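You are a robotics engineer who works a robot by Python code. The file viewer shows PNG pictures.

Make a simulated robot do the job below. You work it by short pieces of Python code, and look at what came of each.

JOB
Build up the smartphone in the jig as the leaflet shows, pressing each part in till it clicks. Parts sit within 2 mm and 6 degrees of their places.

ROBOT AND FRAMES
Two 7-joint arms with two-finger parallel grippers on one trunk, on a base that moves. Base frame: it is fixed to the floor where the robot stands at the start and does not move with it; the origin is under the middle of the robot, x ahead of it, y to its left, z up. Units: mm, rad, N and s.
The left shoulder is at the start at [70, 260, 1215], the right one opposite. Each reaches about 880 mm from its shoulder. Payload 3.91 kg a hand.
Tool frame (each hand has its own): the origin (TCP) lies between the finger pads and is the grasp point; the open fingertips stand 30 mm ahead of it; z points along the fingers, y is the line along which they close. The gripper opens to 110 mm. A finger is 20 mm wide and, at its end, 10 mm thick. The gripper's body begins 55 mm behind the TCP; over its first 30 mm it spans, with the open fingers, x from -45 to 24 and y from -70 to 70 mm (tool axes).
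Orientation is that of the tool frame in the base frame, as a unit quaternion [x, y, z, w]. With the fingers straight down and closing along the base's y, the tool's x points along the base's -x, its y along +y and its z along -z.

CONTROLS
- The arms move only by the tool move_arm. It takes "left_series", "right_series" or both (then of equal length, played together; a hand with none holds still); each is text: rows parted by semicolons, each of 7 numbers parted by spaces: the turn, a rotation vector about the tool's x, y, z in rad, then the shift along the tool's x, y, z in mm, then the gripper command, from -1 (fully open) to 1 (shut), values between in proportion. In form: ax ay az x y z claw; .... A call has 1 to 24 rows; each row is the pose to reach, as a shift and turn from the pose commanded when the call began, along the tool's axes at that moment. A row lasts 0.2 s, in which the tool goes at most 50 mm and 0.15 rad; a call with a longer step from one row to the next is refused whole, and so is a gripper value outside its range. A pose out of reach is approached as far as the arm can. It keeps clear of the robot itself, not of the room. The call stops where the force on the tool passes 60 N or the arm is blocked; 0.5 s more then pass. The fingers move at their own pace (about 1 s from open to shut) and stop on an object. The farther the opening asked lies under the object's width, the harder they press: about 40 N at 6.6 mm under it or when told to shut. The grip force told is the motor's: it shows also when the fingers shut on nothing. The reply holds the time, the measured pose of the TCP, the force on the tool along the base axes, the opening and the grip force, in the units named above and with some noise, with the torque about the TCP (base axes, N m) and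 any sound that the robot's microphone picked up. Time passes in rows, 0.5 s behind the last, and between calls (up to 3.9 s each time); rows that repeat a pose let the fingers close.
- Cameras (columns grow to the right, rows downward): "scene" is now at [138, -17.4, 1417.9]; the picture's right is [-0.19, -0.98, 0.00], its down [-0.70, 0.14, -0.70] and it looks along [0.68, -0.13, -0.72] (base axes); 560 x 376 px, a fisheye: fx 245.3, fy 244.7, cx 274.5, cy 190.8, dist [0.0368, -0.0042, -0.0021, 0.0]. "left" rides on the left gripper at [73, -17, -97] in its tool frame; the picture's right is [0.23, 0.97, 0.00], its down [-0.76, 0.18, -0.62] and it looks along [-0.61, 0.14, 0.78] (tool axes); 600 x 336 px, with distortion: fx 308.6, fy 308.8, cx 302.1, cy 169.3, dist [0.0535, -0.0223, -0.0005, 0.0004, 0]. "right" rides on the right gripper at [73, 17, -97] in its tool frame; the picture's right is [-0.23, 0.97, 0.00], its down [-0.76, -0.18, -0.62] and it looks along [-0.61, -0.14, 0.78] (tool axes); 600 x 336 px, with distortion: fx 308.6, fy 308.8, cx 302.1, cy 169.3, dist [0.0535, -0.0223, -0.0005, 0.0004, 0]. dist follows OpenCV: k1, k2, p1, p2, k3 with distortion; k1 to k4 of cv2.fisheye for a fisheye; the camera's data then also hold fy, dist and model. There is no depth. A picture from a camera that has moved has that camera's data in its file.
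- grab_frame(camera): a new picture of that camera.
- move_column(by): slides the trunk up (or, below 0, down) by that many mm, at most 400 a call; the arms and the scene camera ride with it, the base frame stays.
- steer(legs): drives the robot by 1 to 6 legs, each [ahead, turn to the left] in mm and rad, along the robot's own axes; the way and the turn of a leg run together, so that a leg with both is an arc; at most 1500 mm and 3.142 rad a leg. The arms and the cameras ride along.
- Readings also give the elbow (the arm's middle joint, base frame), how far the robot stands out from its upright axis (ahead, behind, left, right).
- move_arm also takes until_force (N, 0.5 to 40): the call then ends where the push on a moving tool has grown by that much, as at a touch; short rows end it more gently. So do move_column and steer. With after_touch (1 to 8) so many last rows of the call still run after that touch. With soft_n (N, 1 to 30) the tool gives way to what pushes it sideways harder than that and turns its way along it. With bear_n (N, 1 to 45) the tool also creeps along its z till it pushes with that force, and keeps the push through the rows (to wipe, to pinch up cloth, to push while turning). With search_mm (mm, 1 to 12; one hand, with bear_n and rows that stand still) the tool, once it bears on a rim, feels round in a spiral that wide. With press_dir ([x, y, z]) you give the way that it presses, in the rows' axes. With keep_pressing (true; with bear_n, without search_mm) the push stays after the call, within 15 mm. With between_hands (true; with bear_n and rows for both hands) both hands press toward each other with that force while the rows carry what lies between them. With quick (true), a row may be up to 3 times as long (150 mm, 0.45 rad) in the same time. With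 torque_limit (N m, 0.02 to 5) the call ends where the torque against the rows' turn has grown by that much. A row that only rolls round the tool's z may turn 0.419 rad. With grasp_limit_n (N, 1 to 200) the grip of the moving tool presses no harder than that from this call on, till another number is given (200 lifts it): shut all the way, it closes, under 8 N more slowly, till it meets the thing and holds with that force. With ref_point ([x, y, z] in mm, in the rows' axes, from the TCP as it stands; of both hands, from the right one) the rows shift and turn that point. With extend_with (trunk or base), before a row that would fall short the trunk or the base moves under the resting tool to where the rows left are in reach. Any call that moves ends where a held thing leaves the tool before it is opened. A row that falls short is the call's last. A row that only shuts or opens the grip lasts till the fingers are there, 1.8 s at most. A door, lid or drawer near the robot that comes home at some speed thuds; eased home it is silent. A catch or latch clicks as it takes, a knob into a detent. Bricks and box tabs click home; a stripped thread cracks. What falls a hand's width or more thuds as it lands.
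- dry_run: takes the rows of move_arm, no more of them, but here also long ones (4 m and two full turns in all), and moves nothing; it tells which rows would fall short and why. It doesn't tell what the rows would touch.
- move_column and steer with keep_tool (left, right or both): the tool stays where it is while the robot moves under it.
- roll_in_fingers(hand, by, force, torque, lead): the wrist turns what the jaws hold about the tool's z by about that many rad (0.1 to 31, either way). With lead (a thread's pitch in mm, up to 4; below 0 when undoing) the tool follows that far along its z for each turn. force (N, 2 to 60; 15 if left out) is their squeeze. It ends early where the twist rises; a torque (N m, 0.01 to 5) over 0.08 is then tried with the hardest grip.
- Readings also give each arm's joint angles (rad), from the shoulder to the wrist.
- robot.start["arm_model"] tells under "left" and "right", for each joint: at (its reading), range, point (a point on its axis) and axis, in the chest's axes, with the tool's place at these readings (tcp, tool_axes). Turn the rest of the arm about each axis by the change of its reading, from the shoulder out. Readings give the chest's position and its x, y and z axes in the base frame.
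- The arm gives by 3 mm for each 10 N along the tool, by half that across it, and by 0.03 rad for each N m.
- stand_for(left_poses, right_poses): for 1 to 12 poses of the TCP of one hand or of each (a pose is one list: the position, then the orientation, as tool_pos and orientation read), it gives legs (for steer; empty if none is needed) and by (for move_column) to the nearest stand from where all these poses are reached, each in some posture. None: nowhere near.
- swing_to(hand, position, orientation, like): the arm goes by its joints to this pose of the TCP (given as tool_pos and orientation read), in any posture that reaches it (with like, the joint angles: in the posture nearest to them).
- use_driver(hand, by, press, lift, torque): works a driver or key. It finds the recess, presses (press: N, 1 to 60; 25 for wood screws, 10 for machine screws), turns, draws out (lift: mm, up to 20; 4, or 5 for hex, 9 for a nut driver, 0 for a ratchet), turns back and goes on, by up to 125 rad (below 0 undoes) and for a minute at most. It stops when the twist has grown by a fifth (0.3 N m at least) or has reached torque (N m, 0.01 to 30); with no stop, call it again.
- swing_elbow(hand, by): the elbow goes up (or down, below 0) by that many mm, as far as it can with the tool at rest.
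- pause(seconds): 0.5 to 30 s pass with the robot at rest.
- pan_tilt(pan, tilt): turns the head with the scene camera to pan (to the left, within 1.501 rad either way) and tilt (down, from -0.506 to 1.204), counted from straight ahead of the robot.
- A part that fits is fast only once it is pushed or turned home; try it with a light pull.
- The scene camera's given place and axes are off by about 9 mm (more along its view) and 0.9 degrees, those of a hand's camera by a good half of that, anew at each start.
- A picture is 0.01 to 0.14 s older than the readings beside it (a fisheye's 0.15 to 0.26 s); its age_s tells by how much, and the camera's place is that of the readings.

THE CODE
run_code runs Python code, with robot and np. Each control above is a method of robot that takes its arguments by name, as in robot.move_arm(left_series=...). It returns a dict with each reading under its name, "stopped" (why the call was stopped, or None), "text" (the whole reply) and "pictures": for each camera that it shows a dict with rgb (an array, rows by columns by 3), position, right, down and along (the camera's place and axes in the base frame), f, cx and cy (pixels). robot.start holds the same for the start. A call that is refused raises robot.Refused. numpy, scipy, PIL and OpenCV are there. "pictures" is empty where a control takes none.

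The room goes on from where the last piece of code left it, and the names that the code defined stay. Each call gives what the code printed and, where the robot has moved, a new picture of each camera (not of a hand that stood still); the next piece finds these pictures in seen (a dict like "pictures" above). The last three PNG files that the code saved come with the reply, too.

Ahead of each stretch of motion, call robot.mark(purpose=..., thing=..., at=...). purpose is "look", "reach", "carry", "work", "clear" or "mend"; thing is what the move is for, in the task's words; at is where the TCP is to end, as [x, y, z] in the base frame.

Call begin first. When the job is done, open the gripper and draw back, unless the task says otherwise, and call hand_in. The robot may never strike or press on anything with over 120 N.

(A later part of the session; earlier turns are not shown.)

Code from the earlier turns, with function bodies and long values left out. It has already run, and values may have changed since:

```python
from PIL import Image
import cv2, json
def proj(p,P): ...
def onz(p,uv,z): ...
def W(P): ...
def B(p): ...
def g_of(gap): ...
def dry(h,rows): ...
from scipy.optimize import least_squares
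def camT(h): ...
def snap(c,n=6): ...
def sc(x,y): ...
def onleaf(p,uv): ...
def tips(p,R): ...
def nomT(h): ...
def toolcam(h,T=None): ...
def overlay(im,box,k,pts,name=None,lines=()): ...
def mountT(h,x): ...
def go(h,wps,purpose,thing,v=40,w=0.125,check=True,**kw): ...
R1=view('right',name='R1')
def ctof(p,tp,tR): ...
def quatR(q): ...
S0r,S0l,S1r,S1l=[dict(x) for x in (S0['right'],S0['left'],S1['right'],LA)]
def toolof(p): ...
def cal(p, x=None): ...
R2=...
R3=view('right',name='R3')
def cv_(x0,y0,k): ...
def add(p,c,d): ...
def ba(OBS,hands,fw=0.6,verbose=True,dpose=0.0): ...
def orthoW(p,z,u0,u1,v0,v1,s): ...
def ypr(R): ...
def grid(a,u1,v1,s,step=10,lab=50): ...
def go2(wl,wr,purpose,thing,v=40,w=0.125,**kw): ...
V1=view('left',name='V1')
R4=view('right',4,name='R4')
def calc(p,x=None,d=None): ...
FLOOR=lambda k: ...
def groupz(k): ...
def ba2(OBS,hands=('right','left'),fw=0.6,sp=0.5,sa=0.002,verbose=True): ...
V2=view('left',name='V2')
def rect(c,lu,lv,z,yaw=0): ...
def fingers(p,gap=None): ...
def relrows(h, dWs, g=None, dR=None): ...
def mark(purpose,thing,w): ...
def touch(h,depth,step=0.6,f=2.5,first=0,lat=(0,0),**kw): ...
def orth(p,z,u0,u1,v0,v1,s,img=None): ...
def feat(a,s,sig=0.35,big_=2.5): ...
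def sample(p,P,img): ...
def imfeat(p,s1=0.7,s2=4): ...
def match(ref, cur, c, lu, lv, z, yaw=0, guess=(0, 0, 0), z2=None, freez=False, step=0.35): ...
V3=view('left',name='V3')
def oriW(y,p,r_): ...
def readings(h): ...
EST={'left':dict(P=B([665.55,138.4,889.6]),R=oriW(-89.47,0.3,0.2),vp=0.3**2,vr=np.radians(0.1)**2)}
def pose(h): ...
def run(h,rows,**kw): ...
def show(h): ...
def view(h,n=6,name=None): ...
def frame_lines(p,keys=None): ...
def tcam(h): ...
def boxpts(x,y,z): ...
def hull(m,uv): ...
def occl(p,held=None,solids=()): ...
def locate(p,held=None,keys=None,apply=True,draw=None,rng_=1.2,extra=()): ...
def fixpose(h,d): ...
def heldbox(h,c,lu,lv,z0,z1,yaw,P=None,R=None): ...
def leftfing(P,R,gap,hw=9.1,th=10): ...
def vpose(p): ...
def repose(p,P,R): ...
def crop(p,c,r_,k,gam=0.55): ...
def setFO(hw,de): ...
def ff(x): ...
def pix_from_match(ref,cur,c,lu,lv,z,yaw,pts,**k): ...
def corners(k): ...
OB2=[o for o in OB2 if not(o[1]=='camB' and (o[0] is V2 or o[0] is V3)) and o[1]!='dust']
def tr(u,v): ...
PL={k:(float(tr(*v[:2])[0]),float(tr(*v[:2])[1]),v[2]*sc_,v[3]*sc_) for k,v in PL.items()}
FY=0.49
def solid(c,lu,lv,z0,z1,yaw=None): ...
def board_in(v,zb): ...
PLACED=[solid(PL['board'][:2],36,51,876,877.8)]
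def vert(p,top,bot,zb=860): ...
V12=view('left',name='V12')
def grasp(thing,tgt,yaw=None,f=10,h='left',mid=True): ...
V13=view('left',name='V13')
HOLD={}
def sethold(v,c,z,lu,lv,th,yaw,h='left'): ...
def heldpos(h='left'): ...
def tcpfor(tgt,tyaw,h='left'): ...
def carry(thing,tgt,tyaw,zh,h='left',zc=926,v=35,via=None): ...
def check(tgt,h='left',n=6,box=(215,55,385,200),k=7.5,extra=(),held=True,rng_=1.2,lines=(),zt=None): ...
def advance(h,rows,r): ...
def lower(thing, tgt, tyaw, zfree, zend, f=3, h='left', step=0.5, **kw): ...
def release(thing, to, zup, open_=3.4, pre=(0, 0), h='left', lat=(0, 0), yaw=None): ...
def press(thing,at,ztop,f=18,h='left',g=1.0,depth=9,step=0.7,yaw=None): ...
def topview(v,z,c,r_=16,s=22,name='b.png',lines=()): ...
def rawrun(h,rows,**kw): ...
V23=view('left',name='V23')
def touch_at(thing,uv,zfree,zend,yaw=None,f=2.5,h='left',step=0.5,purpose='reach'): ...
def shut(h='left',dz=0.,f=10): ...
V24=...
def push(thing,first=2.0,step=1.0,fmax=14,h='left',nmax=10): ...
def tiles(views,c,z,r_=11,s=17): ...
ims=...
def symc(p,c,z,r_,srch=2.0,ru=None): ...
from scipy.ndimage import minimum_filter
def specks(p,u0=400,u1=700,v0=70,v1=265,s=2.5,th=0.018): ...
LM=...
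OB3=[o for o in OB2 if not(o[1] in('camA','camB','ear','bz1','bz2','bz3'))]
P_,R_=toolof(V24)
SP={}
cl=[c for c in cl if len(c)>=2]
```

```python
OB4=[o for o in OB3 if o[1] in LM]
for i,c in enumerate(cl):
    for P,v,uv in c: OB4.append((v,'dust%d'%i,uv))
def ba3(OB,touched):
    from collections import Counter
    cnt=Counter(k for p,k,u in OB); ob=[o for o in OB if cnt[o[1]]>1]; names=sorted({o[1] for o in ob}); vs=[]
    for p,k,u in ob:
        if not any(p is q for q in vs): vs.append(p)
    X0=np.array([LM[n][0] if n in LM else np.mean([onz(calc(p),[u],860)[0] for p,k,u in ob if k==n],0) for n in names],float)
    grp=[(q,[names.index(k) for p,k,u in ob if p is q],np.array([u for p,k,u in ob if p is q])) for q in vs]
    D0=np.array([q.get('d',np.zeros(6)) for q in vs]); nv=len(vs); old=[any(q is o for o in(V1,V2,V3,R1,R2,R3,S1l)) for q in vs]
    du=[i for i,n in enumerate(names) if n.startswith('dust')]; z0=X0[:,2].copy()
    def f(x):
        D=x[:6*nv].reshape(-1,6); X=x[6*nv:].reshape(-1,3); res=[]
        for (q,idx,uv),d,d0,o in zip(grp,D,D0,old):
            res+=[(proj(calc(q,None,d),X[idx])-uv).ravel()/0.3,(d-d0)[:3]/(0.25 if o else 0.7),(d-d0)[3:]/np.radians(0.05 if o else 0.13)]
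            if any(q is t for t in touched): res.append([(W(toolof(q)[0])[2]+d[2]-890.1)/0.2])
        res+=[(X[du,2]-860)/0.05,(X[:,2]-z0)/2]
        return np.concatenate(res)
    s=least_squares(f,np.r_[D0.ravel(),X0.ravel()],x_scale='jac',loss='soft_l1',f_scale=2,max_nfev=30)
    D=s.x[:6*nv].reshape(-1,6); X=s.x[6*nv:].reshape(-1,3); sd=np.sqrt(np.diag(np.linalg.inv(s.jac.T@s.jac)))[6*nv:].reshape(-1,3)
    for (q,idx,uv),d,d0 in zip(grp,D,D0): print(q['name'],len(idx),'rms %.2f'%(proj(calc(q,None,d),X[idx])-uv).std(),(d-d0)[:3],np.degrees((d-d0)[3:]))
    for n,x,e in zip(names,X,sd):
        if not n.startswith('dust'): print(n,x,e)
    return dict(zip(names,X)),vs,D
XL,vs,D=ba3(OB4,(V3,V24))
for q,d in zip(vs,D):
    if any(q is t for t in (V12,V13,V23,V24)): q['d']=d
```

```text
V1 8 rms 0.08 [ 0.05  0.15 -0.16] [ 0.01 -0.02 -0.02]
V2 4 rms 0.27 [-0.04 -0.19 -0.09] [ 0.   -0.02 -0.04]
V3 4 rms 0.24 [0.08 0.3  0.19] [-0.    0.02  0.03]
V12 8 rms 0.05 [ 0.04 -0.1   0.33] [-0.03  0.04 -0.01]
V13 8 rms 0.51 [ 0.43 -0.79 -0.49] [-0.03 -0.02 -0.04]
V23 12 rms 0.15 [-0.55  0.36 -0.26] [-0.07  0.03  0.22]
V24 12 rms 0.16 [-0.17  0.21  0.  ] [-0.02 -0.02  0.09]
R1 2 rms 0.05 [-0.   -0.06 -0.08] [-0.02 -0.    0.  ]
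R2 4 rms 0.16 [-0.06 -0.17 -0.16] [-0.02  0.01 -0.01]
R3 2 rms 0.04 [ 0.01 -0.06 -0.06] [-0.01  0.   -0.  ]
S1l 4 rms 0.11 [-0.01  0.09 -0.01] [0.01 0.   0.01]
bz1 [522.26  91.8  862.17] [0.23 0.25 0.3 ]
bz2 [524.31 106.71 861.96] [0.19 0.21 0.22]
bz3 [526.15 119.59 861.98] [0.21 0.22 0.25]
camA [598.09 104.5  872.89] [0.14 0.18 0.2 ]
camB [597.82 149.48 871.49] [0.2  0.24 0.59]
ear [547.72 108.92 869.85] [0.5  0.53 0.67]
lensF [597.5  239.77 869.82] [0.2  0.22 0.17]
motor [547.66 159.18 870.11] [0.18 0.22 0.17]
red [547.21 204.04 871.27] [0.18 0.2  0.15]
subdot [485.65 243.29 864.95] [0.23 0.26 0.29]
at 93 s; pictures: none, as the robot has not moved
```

```python
DUST=[x for k,x in XL.items() if k.startswith('dust')]
for k in XL:
    if k in LM: LM[k]=(tuple(XL[k]),)+LM[k][1:]
for k in ('lensC','fp','lpatch','camB'): LM.pop(k,None)
def locate_mat(p,apply=True,skip=()):
    p.pop('d',None); ob=[]; sp=specks(p,380,710,-250,270)
    for P,uv,dd in sp:
        e=np.linalg.norm(np.array(DUST)-P,axis=1)
        if e.min()<2.6: ob.append((DUST[e.argmin()],uv,0.3))
    nd=len(ob)
    for k,(c,rv,ru) in LM.items():
        if k in skip: continue
        o=symc(p,c[:2],c[2],rv,ru=ru)
        if o is not None and o[1]<0.12: ob.append((c,o[2],0.5))
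    if len(ob)<3: print('few landmarks',len(ob)); return None
    X=np.array([o[0] for o in ob]); U=np.array([o[1] for o in ob]); w=np.array([o[2] for o in ob])[:,None]
    f=lambda d:np.r_[((proj(calc(p,None,d),X)-U)/w).ravel(),d[:3]/0.9,d[3:]/np.radians([.1,.1,.15])]
    s=least_squares(f,np.zeros(6),x_scale=[1,1,1,.005,.005,.005],loss='soft_l1'); d=s.x; sd=np.sqrt(np.diag(np.linalg.inv(s.jac.T@s.jac)))
    print('mat fix: dust',nd,'marks',len(ob)-nd,'rms %.2f'%(proj(calc(p,None,d),X)-U).std(),'d',d[:3],np.degrees(d[3:]),'sd',sd[:3]); p['d']=d
    if sd[2]<0.4:
        for P,uv,dd in sp:
            P=onz(calc(p),[uv],860)[0]
            if np.linalg.norm(np.array(DUST)-P,axis=1).min()>4 and dd<-0.03: DUST.append(P)
    if apply: fixpose(p['hand'],d); EST[p['hand']]['vp']=sd[2]**2
    return d
def reach(thing,uv,zh,yaw,gap,h='left',zc=927,v=35,f=10):
    p=W(pose(h)[0]); c=np.array(uv[:2],float); d=c-p[:2]; n=d/np.linalg.norm(d); zc=max(zc,zh+8)
    wps=[(B([*p[:2],max(p[2]+3,zc-9)]),None,None),(B([*(p[:2]+n*12),max(zc,p[2]+3)]),None,None),(B([*(c-n*12),zc]),oriW(yaw,0,0),g_of(gap)),(B([*c,zh]),None,None)]
    return go(h,wps,'reach',thing,v=v,grasp_limit_n=f)
reach('blue camera',(597.8,192.2),907,-89.6,16)
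V30=view('left',name='V30'); locate_mat(V30); show('left')
topview(V30,870.3,(597.8,194.6),r_=10,s=34,lines=[rect((597.8,194.6),8.2,8.2,870.3,0.4)]);
```

```text
left W [598.22 192.04 906.43] ypr [-89.76   0.06   0.18] inn [ 0.58 -0.22 -0.79] F [-0.8, 0.1, 0.2] gap 15.9 gf 0.0 t 95.3 
mat fix: dust 4 marks 6 rms 0.29 d [-0.2  -0.1  -0.27] [ 0.03 -0.01 -0.03] sd [0.1  0.19 0.32]
left W [598.02 191.94 906.16] ypr [-89.79   0.09   0.18] inn [ 0.58 -0.22 -0.79] F [-0.8, 0.1, 0.2] gap 15.9 gf 0.0 t 95.3
at 95 s; pictures: scene, left, b.png
```

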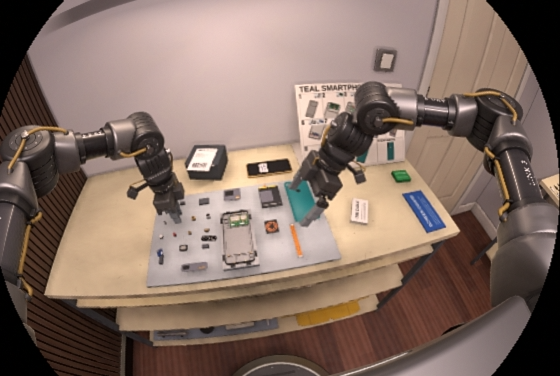

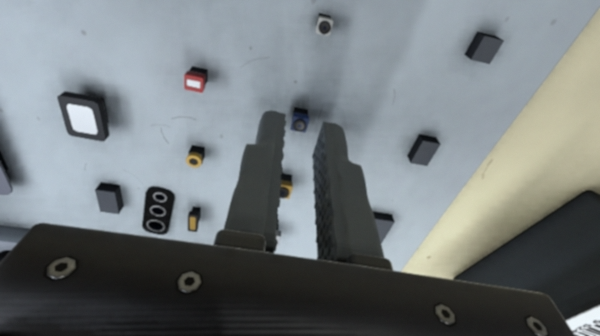

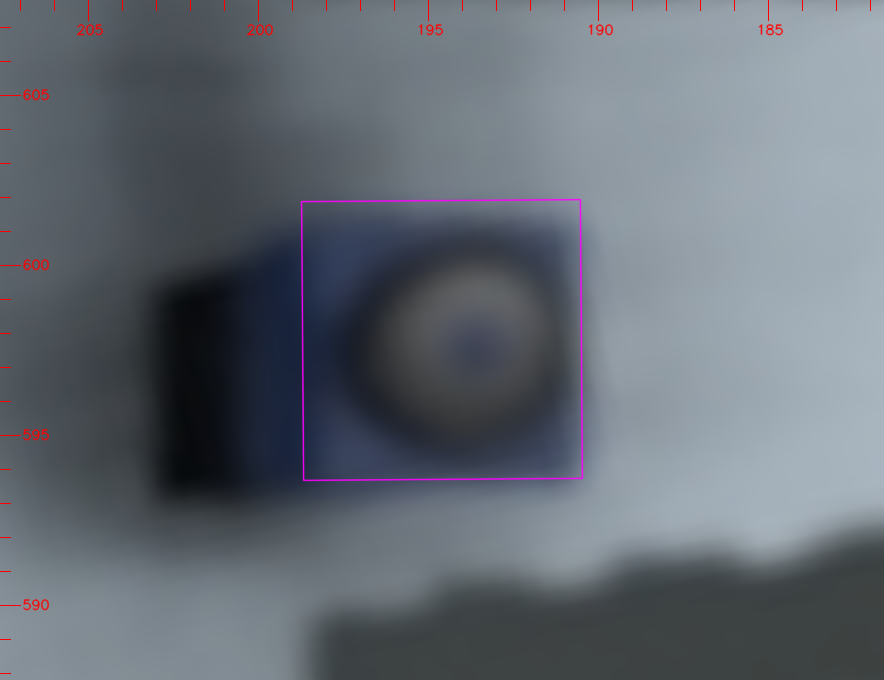

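```python
grasp('blue camera',[597.35,192.0,898.1],yaw=-89.6,f=12)
V31=view('left',name='V31'); locate_mat(V31); show('left')
topview(V31,870.3,(597.8,194.6),r_=10,s=34,lines=[rect((597.35,194.4),8.2,8.2,870.3,0.4)]);
```

```text
left W [597.83 191.97 897.89] ypr [-89.66   0.03  -0.07] inn [ 1.47 -0.09 -0.65] F [0.2, -1.6, 0.1] gap 7.3 gf 12.6 t 97.2 
mat fix: dust 6 marks 5 rms 0.18 d [0.45 0.16 0.3 ] [ 0.06  0.13 -0.12] sd [0.11 0.1  0.12]
left W [598.28 192.13 898.19] ypr [-89.77   0.1   -0.2 ] inn [ 1.47 -0.09 -0.65] F [0.2, -1.6, 0.1] gap 7.3 gf 12.6 t 97.2
at 97 s; pictures: scene, left, b.png
```

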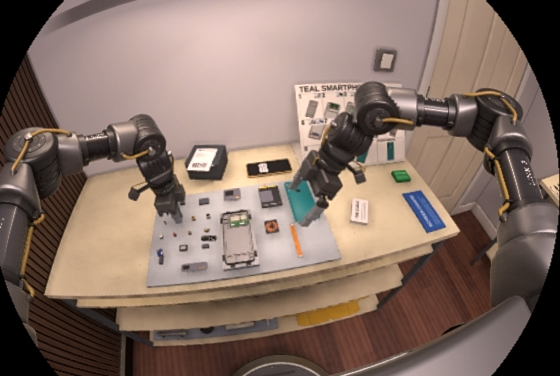

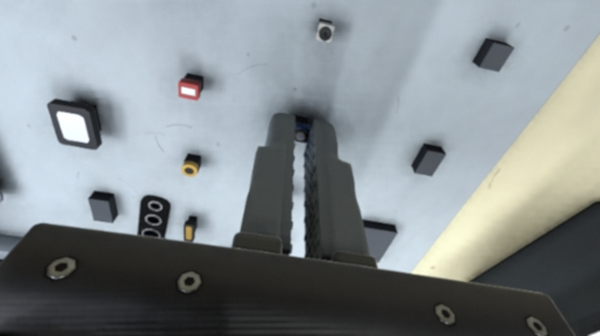

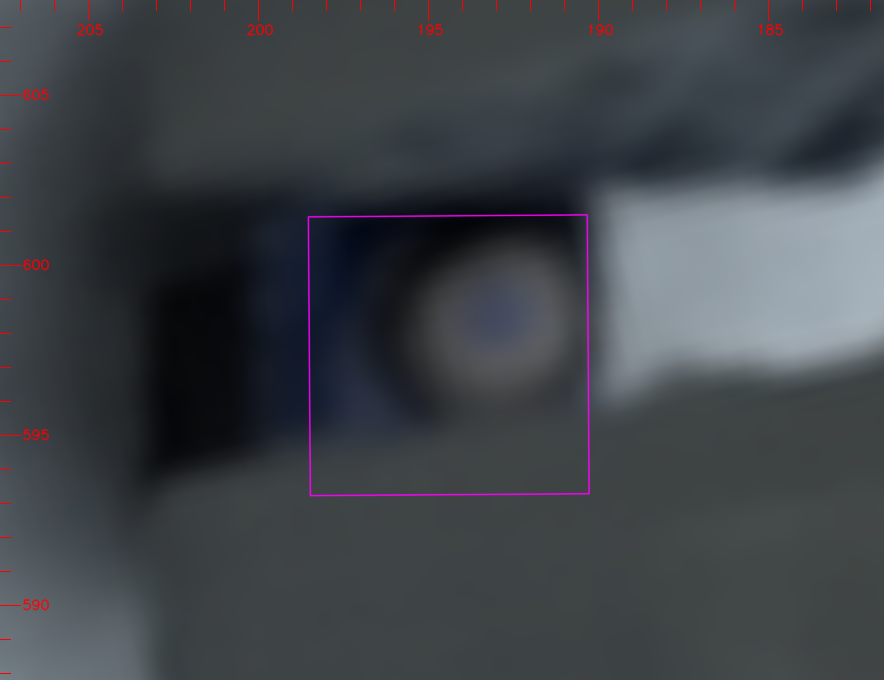

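```python
sethold(V31,(598.3,193.9),870.3,8.2,8.2,4.3,0.3)
T=np.array(PL['camC'][:2])
carry('blue camera',T,FY,916)
V32=check(T,box=(230,70,370,180),k=9)
def side(c,r_=22,k=16,lines=(),name='b.png',gam=0.65):
    v=view('right',6); cam=calc(v); uv=proj(cam,[c])[0]; x,y=int(uv[0]),int(uv[1]); a=np.clip((v['f32']/255)**gam*255,0,255).astype(np.uint8)
    a=overlay(a,(x-int(r_*1.4),y-r_,x+int(r_*1.4),y+r_),k,[],None,lines=[proj(cam,L) for L in lines]); Image.fromarray(np.rot90(a,2).copy()).save(name); return v
Pr,Rr=vpose(R4); EST['right'].update(P=Pr,R=Rr)
def heldlines(h='left'):
    hp,hy=heldpos(h); H=HOLD[h]; return [rect(hp[:2],H['lu'],H['lv'],hp[2]-z,hy) for z in(0,H['th'])]
side([*T,880],lines=heldlines());
```

```text
in hand [ 1.73  0.13 27.89] rel yaw 90.07
left W [550.03  49.19 917.1 ] ypr [-89.74  -0.13   0.08] inn [-0.37  0.11  1.67] F [0.3, -0.4, -0.1] gap 7.3 gf 12.5 t 99.1 
locate n 58 (u 31 ) rms 0.06 d [ 0.04 -0.46  0.6 ] [ 0.   -0.01 -0.02]
left W [550.07  48.73 917.7 ] ypr [-89.75  -0.13   0.09] inn [-0.37  0.11  1.67] F [0.3, -0.4, -0.1] gap 7.3 gf 12.5 t 99.1 
held [550.24  50.39 889.8 ] yaw 0.32 err [-0.15 -0.45]
at 99 s; pictures: scene, left, a.png, b.png
```

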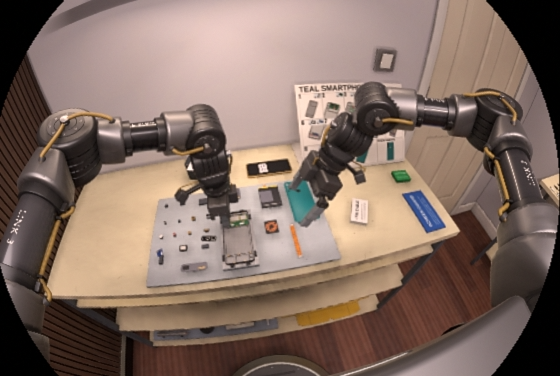

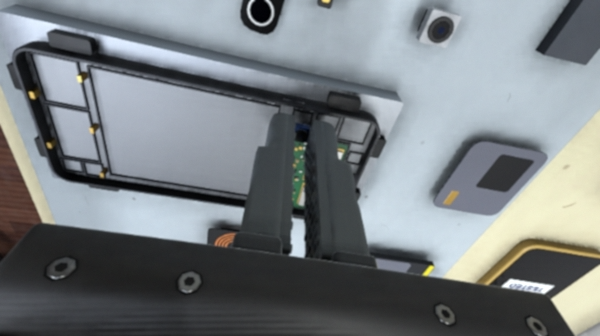

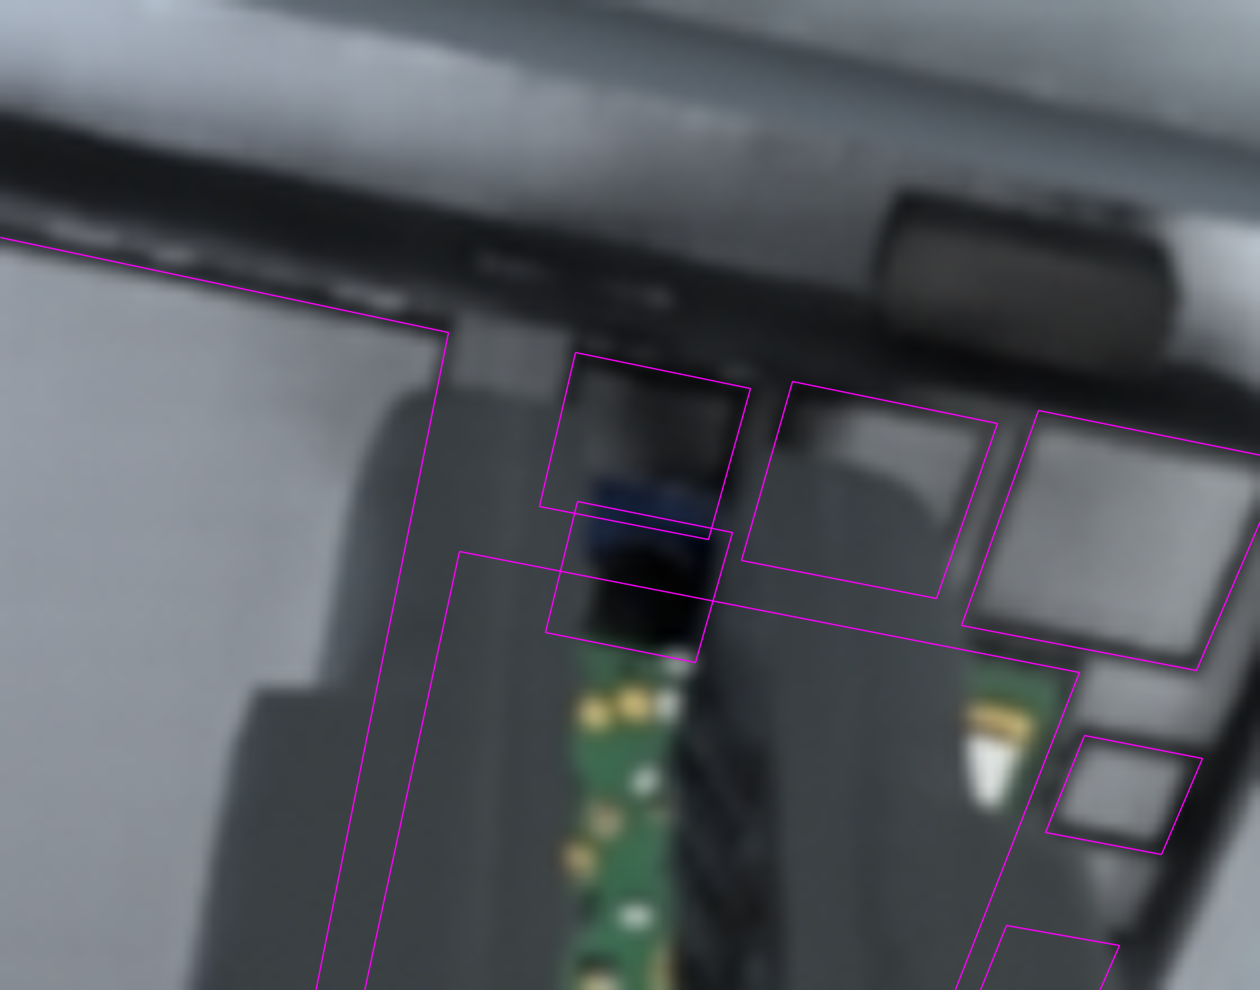

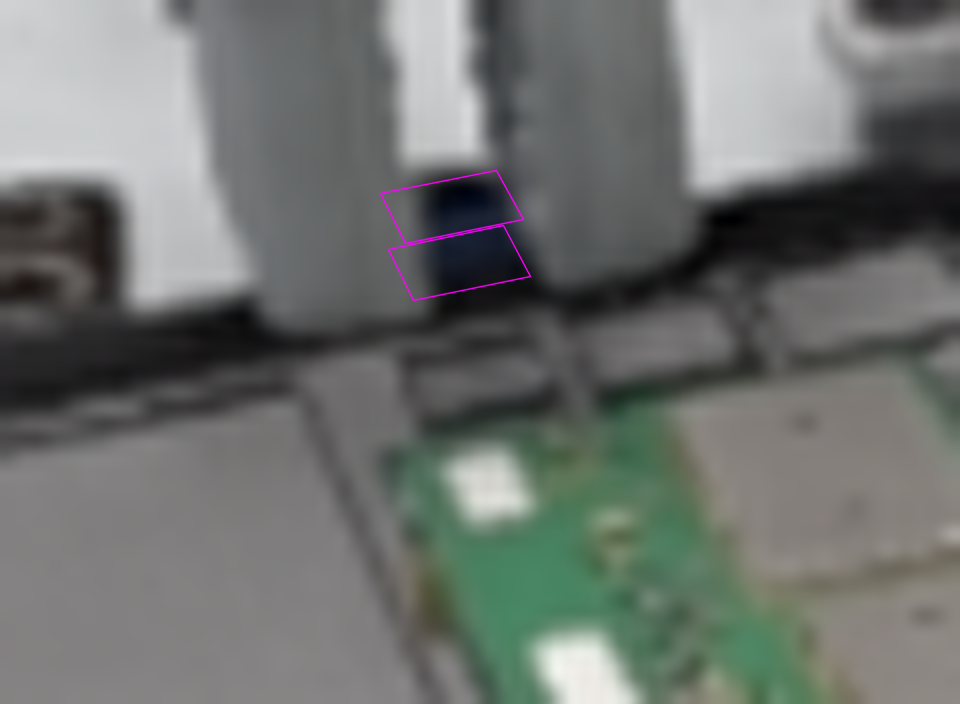

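```python
def inhand(vs_,h='left',r_=9,s=34,gam=0.5):
    out=[]; H=HOLD[h]
    for v in vs_:
        P,R=vpose(v); c=W(P+R@H['c']); y=ypr(R)[0]+H['yaw']; q=dict(v); q['rgb']=np.clip((v['f32']/255)**gam*255,0,255).astype(np.uint8)
        out.append(topview(q,c[2],c,r_=r_,s=s,name=None,lines=[rect(c[:2],H['lu'],H['lv'],c[2],y)]))
    hh=min(o.shape[0] for o in out); Image.fromarray(np.hstack([o[:hh] for o in out])).save('c.png')
inhand([V31,V32])
```

```text
at 99 s; pictures: c.png
```

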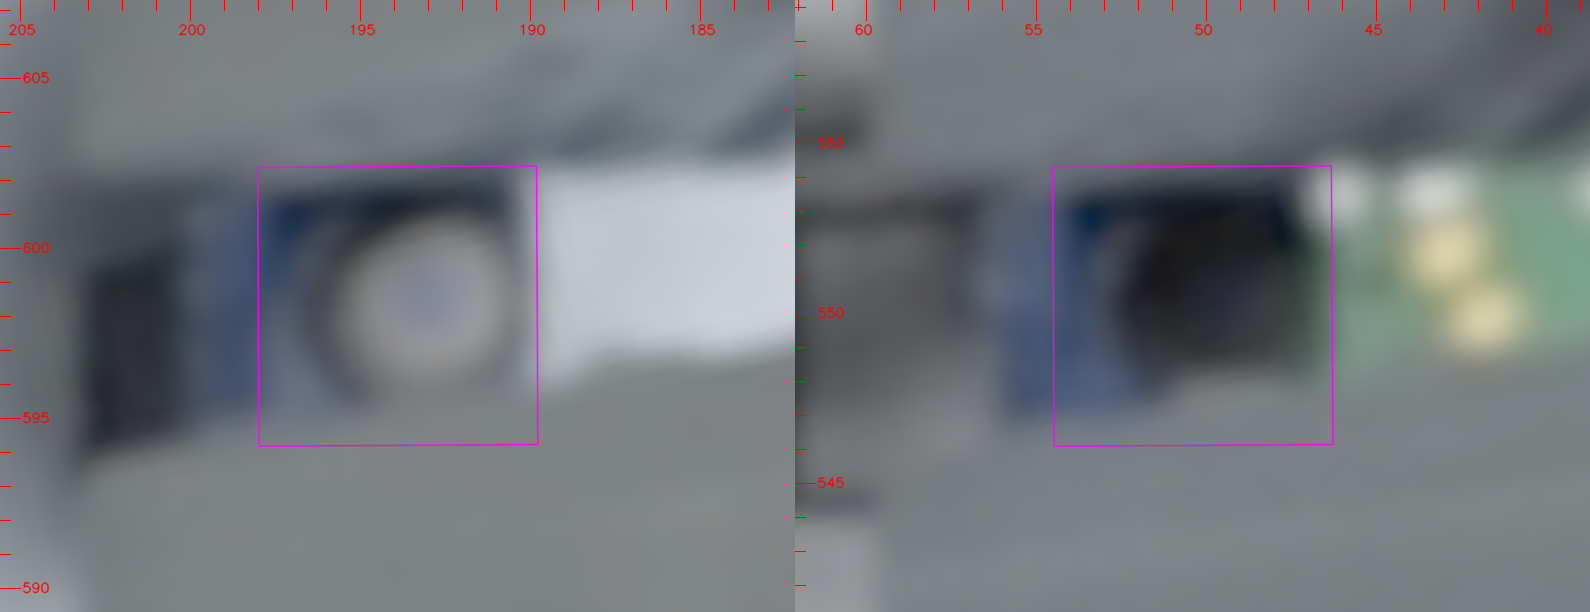

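```python
BI=np.array([-0.7,0])
lower('blue camera',T+BI,FY,883,874)
V33=check(T,box=(230,70,370,180),k=9)
side([*T,880],lines=heldlines());
```

```text
left W [549.59  49.19 907.02] ypr [-89.54  -0.06   0.03] inn [ 0.06  0.37 -0.13] F [-0.3, -0.6, 1.1] gap 7.3 gf 12.9 t 102.8 STOP stopped in row 16 (left hand): the force on the tool changed
locate n 58 (u 31 ) rms 0.07 d [ 0.36 -0.41  0.34] [ 0.02 -0.    0.11]
left W [549.95  48.78 907.36] ypr [-89.42  -0.05   0.04] inn [ 0.06  0.37 -0.13] F [-0.3, -0.6, 1.1] gap 7.3 gf 12.9 t 102.8 STOP stopped in row 16 (left hand): the force on the tool changed
held [550.08  50.49 879.47] yaw 0.65 err [-0.31 -0.35]
at 103 s; pictures: scene, left, a.png, b.png
```

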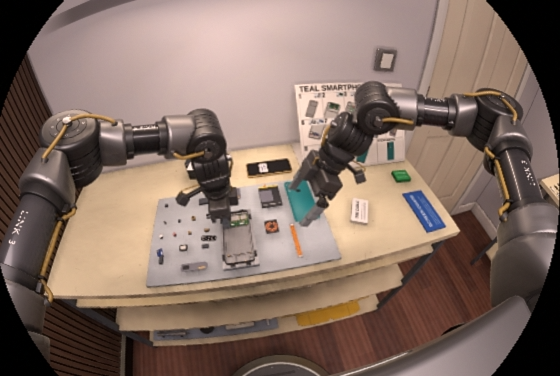

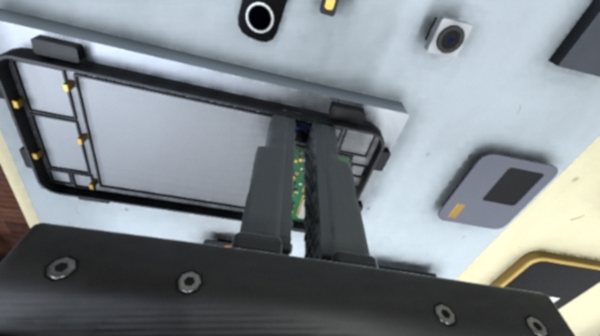

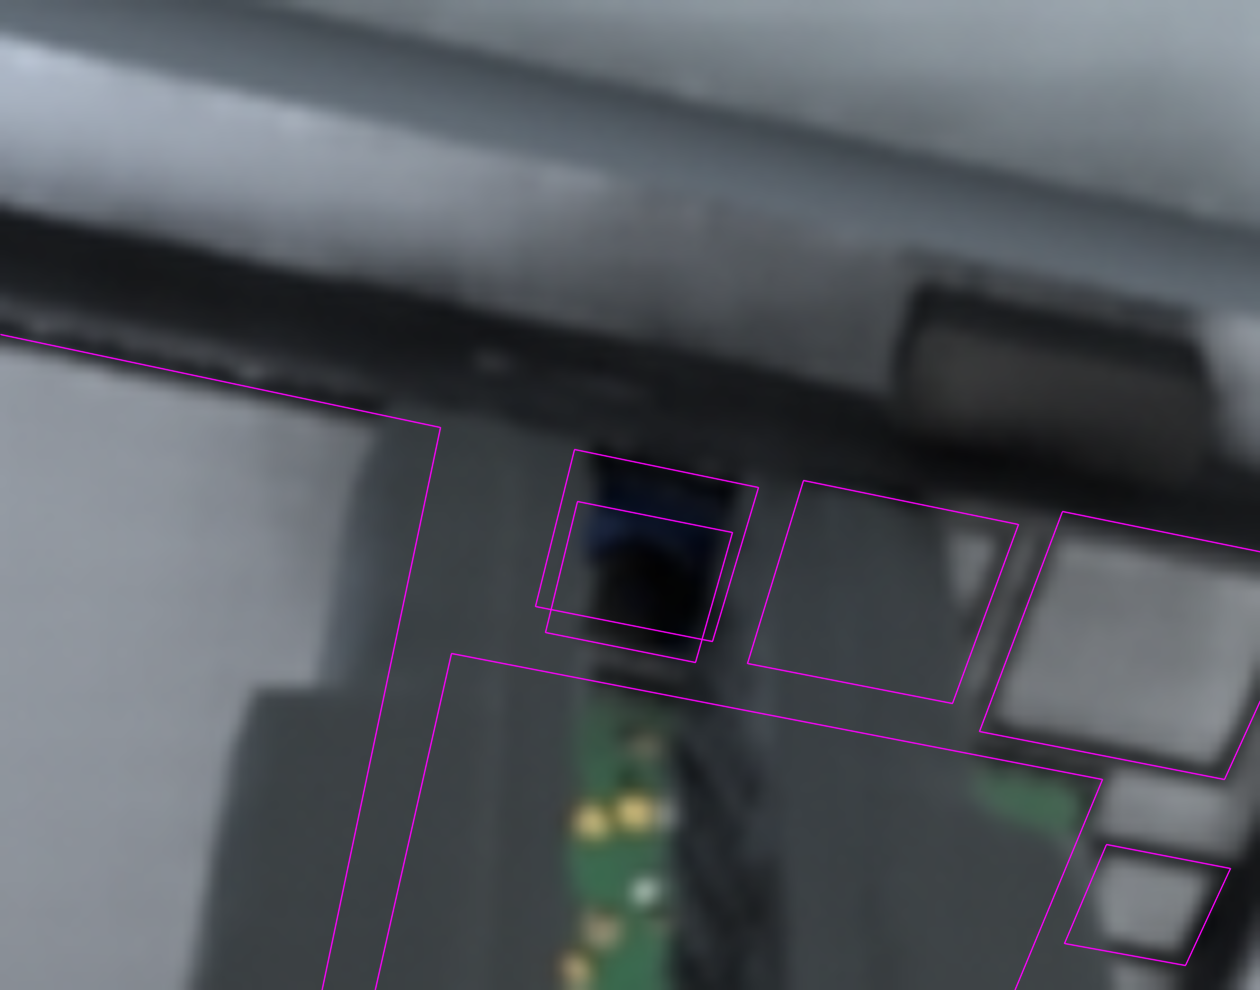

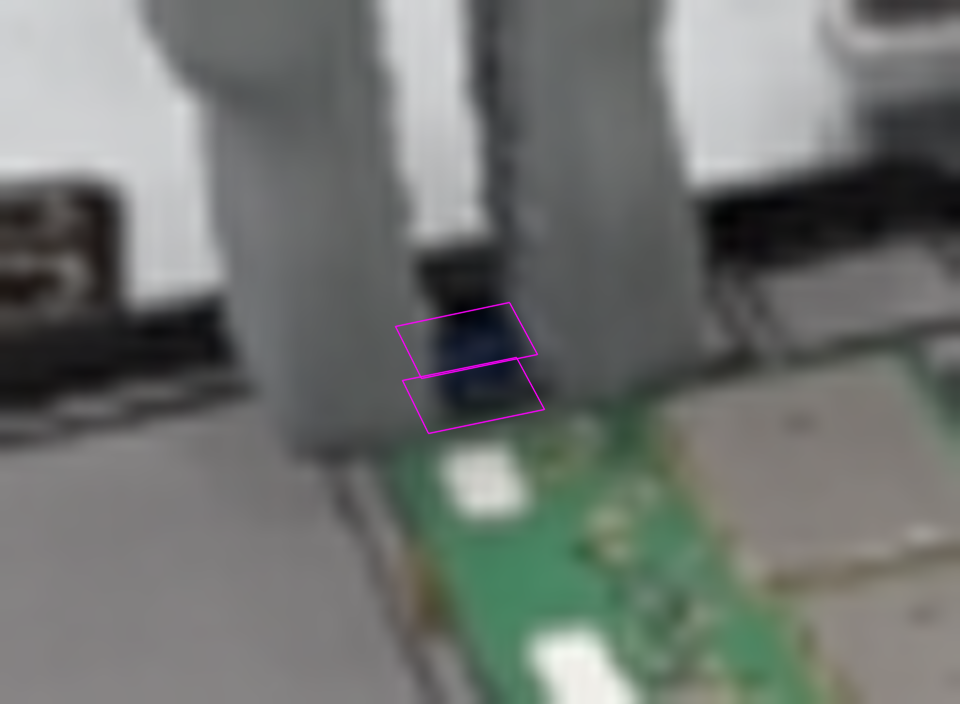

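```python
release('blue camera',(550.4,48.2),888,open_=4.5)
PLACED.append(solid(T,8.5,8.5,876,882))
V34=check(T,held=False,box=(230,60,370,170),k=9)
def tv(v,z,T,lu,lv,r_=10,s=34,gam=0.6,name='b.png'):
    q=dict(v); q['rgb']=np.clip((v['f32']/255)**gam*255,0,255).astype(np.uint8); return topview(q,z,T,r_=r_,s=s,lines=[rect(T,lu,lv,z,FY)],name=name)
tv(V34,880,T,8.2,8.2);
```

```text
left W [550.29  48.45 918.  ] ypr [-89.4   -0.09   0.06] inn [-0.54  1.19  0.01] F [-0.4, 0.3, 0.2] gap 12.3 gf 0.0 t 104.4 
locate n 54 (u 28 ) rms 0.05 d [-0.77 -0.29 -0.07] [ 0.09 -0.01  0.01]
left W [549.52  48.16 917.94] ypr [-89.4    0.     0.07] inn [-0.54  1.19  0.01] F [-0.4, 0.3, 0.2] gap 12.3 gf 0.0 t 104.4
at 104 s; pictures: scene, left, a.png, b.png
```

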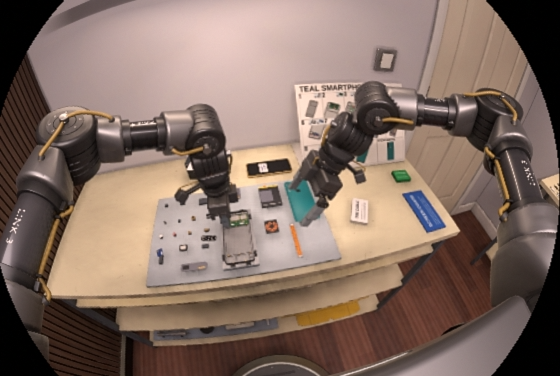

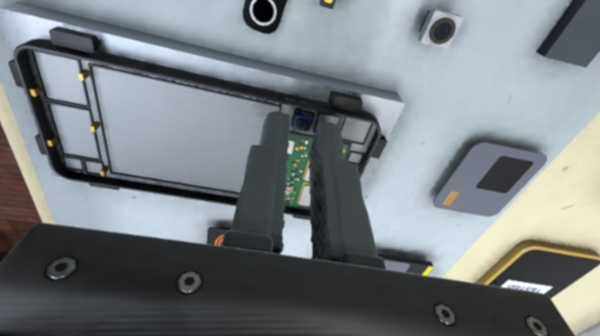

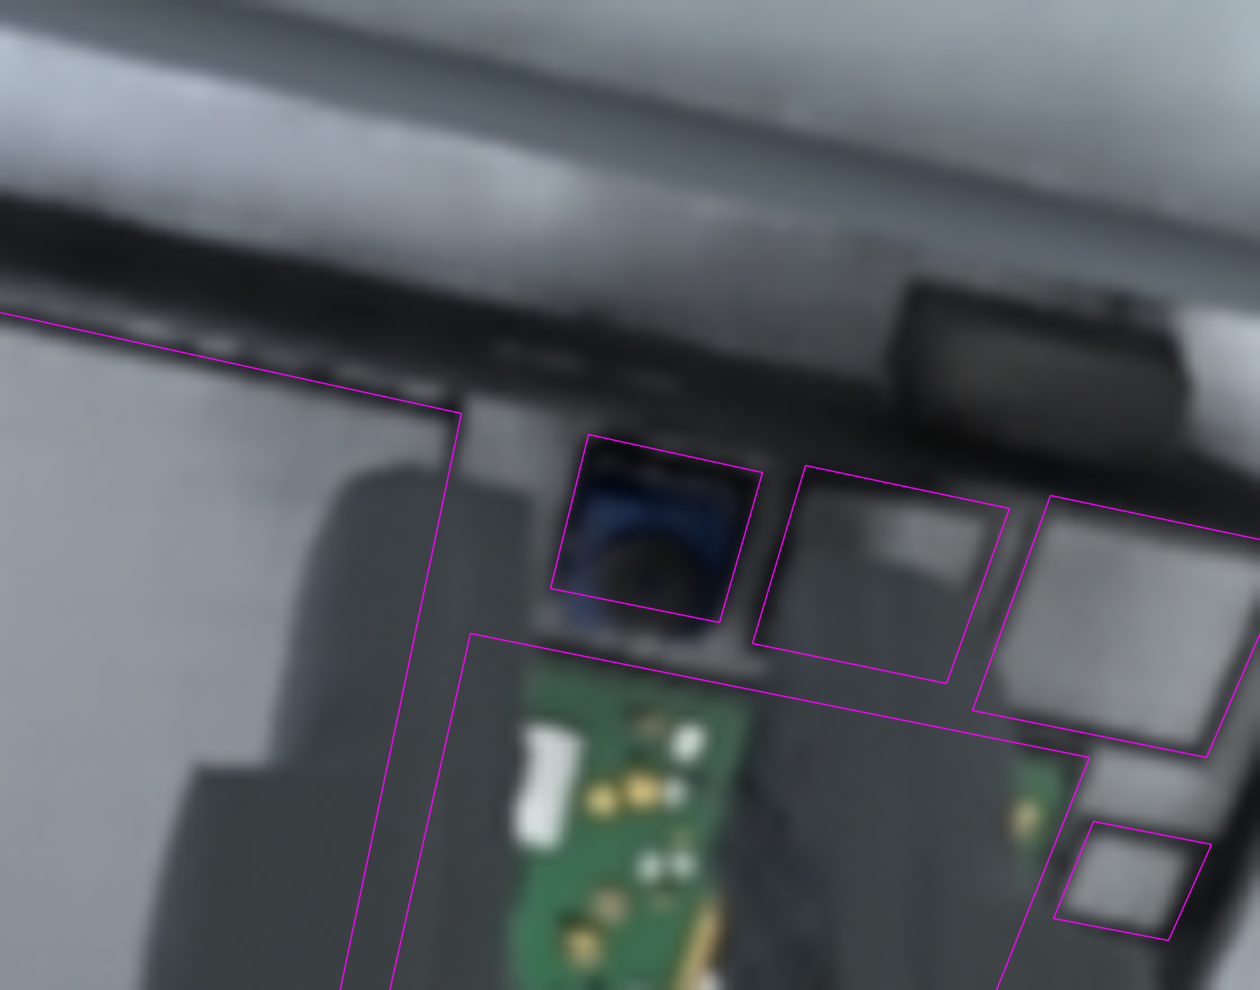

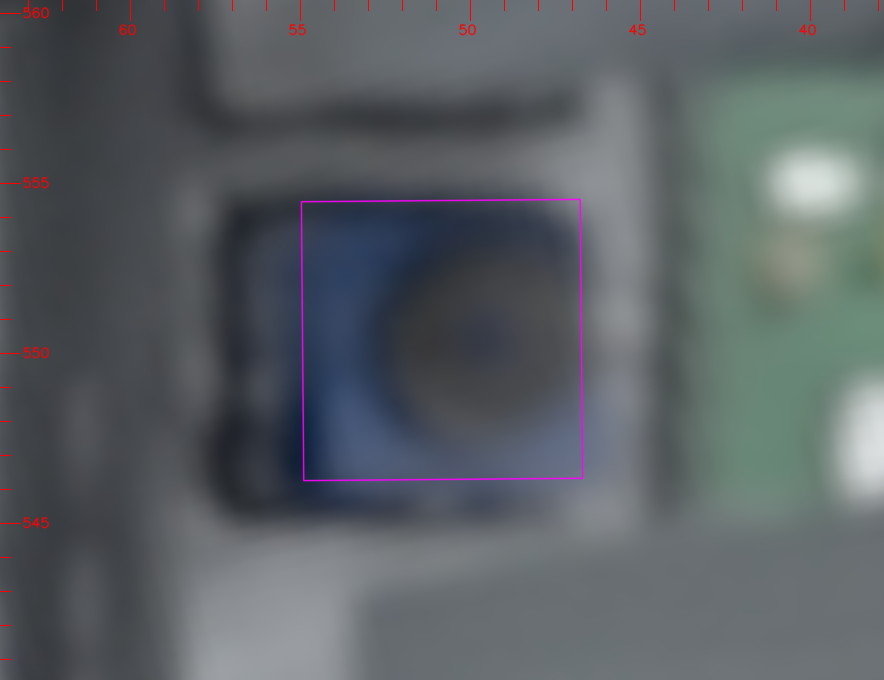

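```python
r2=press('blue camera',(549,48.0),881.8,f=11,depth=10,step=0.6)
V35=view('left',4); locate(V35,None,apply=False); print(W(vpose(V35)[0]))
```

```text
>> heard: snap
left W [549.27  48.11 909.36] ypr [-89.4    0.     0.07] inn [1.27 0.52 1.46] F [1.0, -1.2, 1.4] gap 0.0 gf 31.3 t 108.9 STOP stopped in row 19 (left hand): the force on the tool changed
locate n 58 (u 25 ) rms 0.05 d [ 0.78 -0.72  0.78] [-0.04 -0.01  0.11]
[550.05  47.39 910.13]
at 109 s; pictures: scene, left
```

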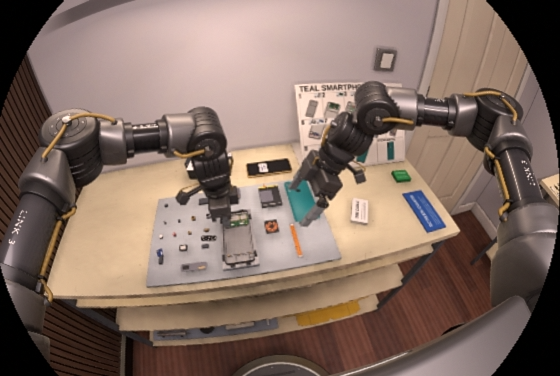

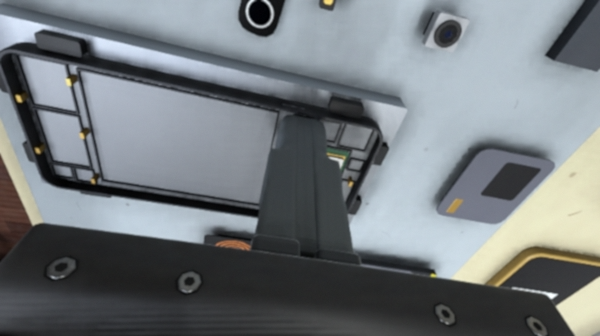

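```python
fixpose('left',V35['d']*np.array([.5,.5,1,0,0,0]))
reach('gold camera',(597.8,147.0),907,-89.6,18)
V36=view('left',name='V36'); locate_mat(V36); show('left')
tv(V36,870.7,(597.8,149.4),10.2,10.2);
```

```text
left W [597.49 147.82 906.85] ypr [-89.68  -0.08   0.04] inn [-0.54  1.46 -0.27] F [0.5, -0.6, 0.8] gap 18.6 gf 0.0 t 110.5 
mat fix: dust 6 marks 5 rms 1.25 d [ 0.04  0.87 -0.77] [ 0.01 -0.   -0.12] sd [0.11 0.13 0.17]
left W [597.53 148.69 906.08] ypr [-89.8   -0.07   0.04] inn [-0.54  1.46 -0.27] F [0.5, -0.6, 0.8] gap 18.6 gf 0.0 t 110.5
at 111 s; pictures: scene, left, b.png
```

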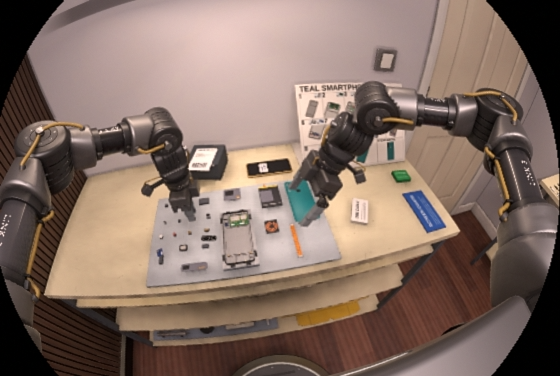

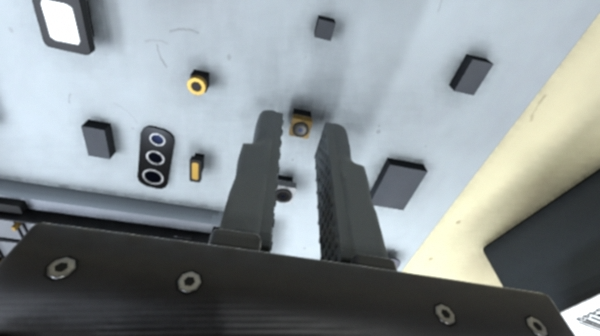

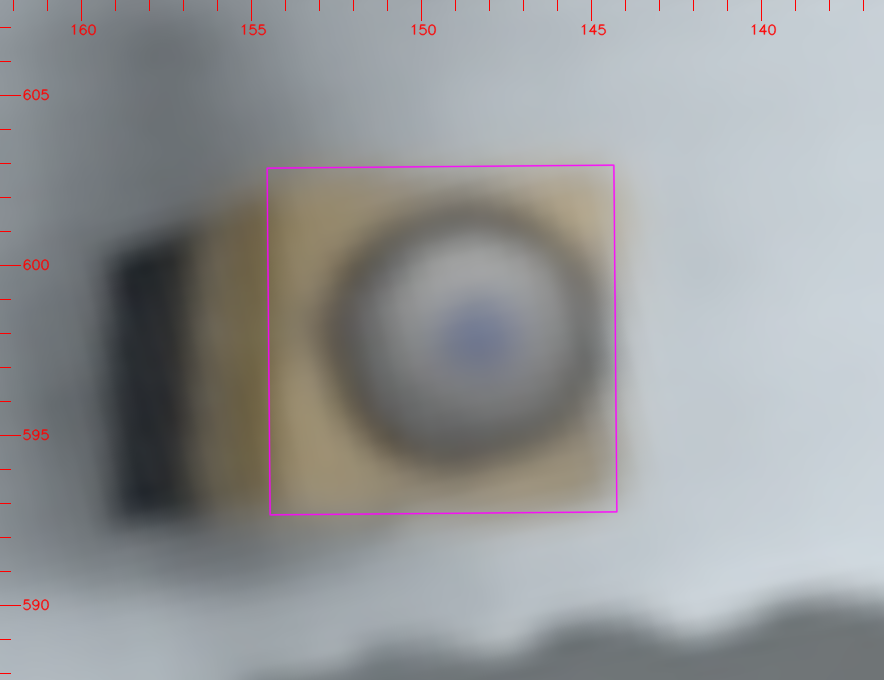

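```python
grasp('gold camera',[597.1,147.0,898.6],yaw=-89.6,f=12)
V37=view('left',name='V37'); locate_mat(V37); show('left')
tv(V37,870.7,(597.7,149.2),10.2,10.2,gam=0.5);
```

```text
left W [597.12 147.01 898.64] ypr [-89.53  -0.04  -0.04] inn [0.09 0.05 0.2 ] F [0.1, -0.6, -0.4] gap 9.1 gf 22.6 t 112.2 
mat fix: dust 2 marks 5 rms 0.20 d [ 0.73 -0.23  0.39] [-0.01  0.01  0.24] sd [0.14 0.21 0.38]
left W [597.85 146.79 899.04] ypr [-89.29  -0.05  -0.05] inn [0.09 0.05 0.2 ] F [0.1, -0.6, -0.4] gap 9.1 gf 22.6 t 112.2
at 112 s; pictures: scene, left, b.png
```

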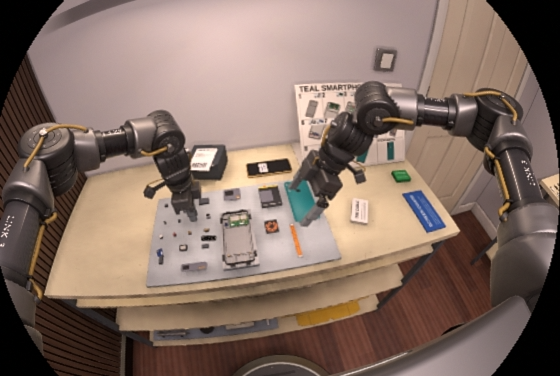

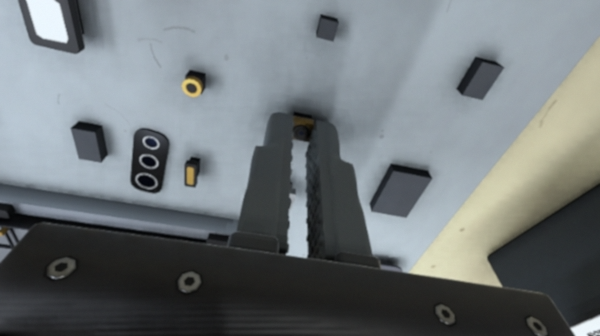

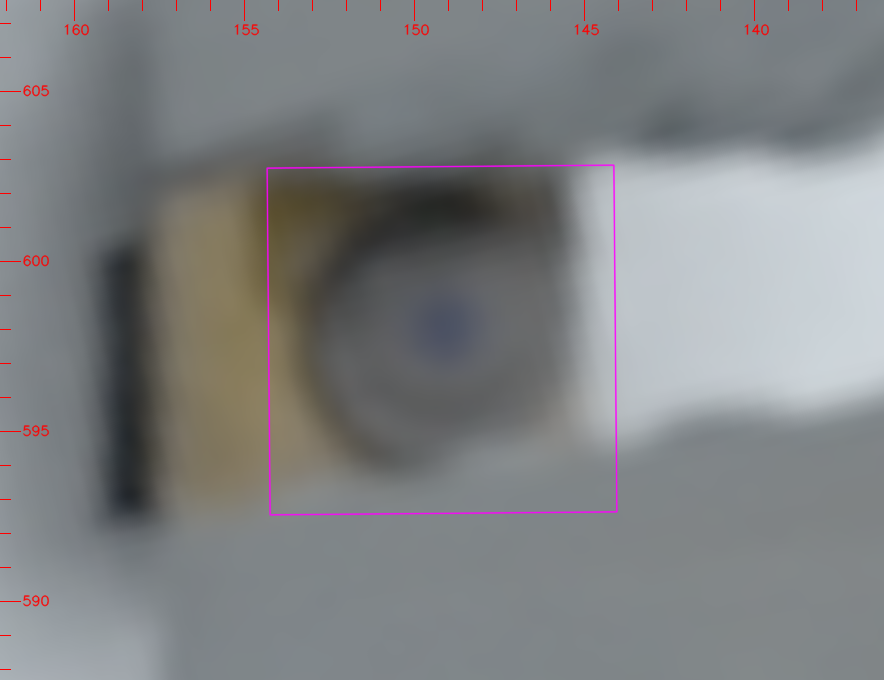

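```python
sethold(V37,(597.85,150.05),870.7,10.2,10.2,4.7,0.7)
T=np.array(PL['camB'][:2])
carry('gold camera',T,FY,915)
V38=check(T,box=(230,70,370,180),k=9)
side([*T,882],lines=heldlines()); inhand([V37,V38])
```

```text
in hand [ 3.29  0.07 28.33] rel yaw 89.99
left W [562.48  47.17 914.66] ypr [-89.58  -0.06  -0.08] inn [-1.39 -0.83 -0.56] F [-0.3, -0.4, 0.9] gap 9.0 gf 22.3 t 113.8 
locate n 34 (u 34 ) rms 0.03 d [0.15 0.   0.58] [0.   0.01 0.  ]
left W [562.63  47.17 915.24] ypr [-89.57  -0.06  -0.09] inn [-1.39 -0.83 -0.56] F [-0.3, -0.4, 0.9] gap 9.0 gf 22.3 t 113.8 
held [562.63  50.43 886.9 ] yaw 0.42 err [-0.74 -0.54]
at 114 s; pictures: scene, left, a.png, b.png, c.png
```

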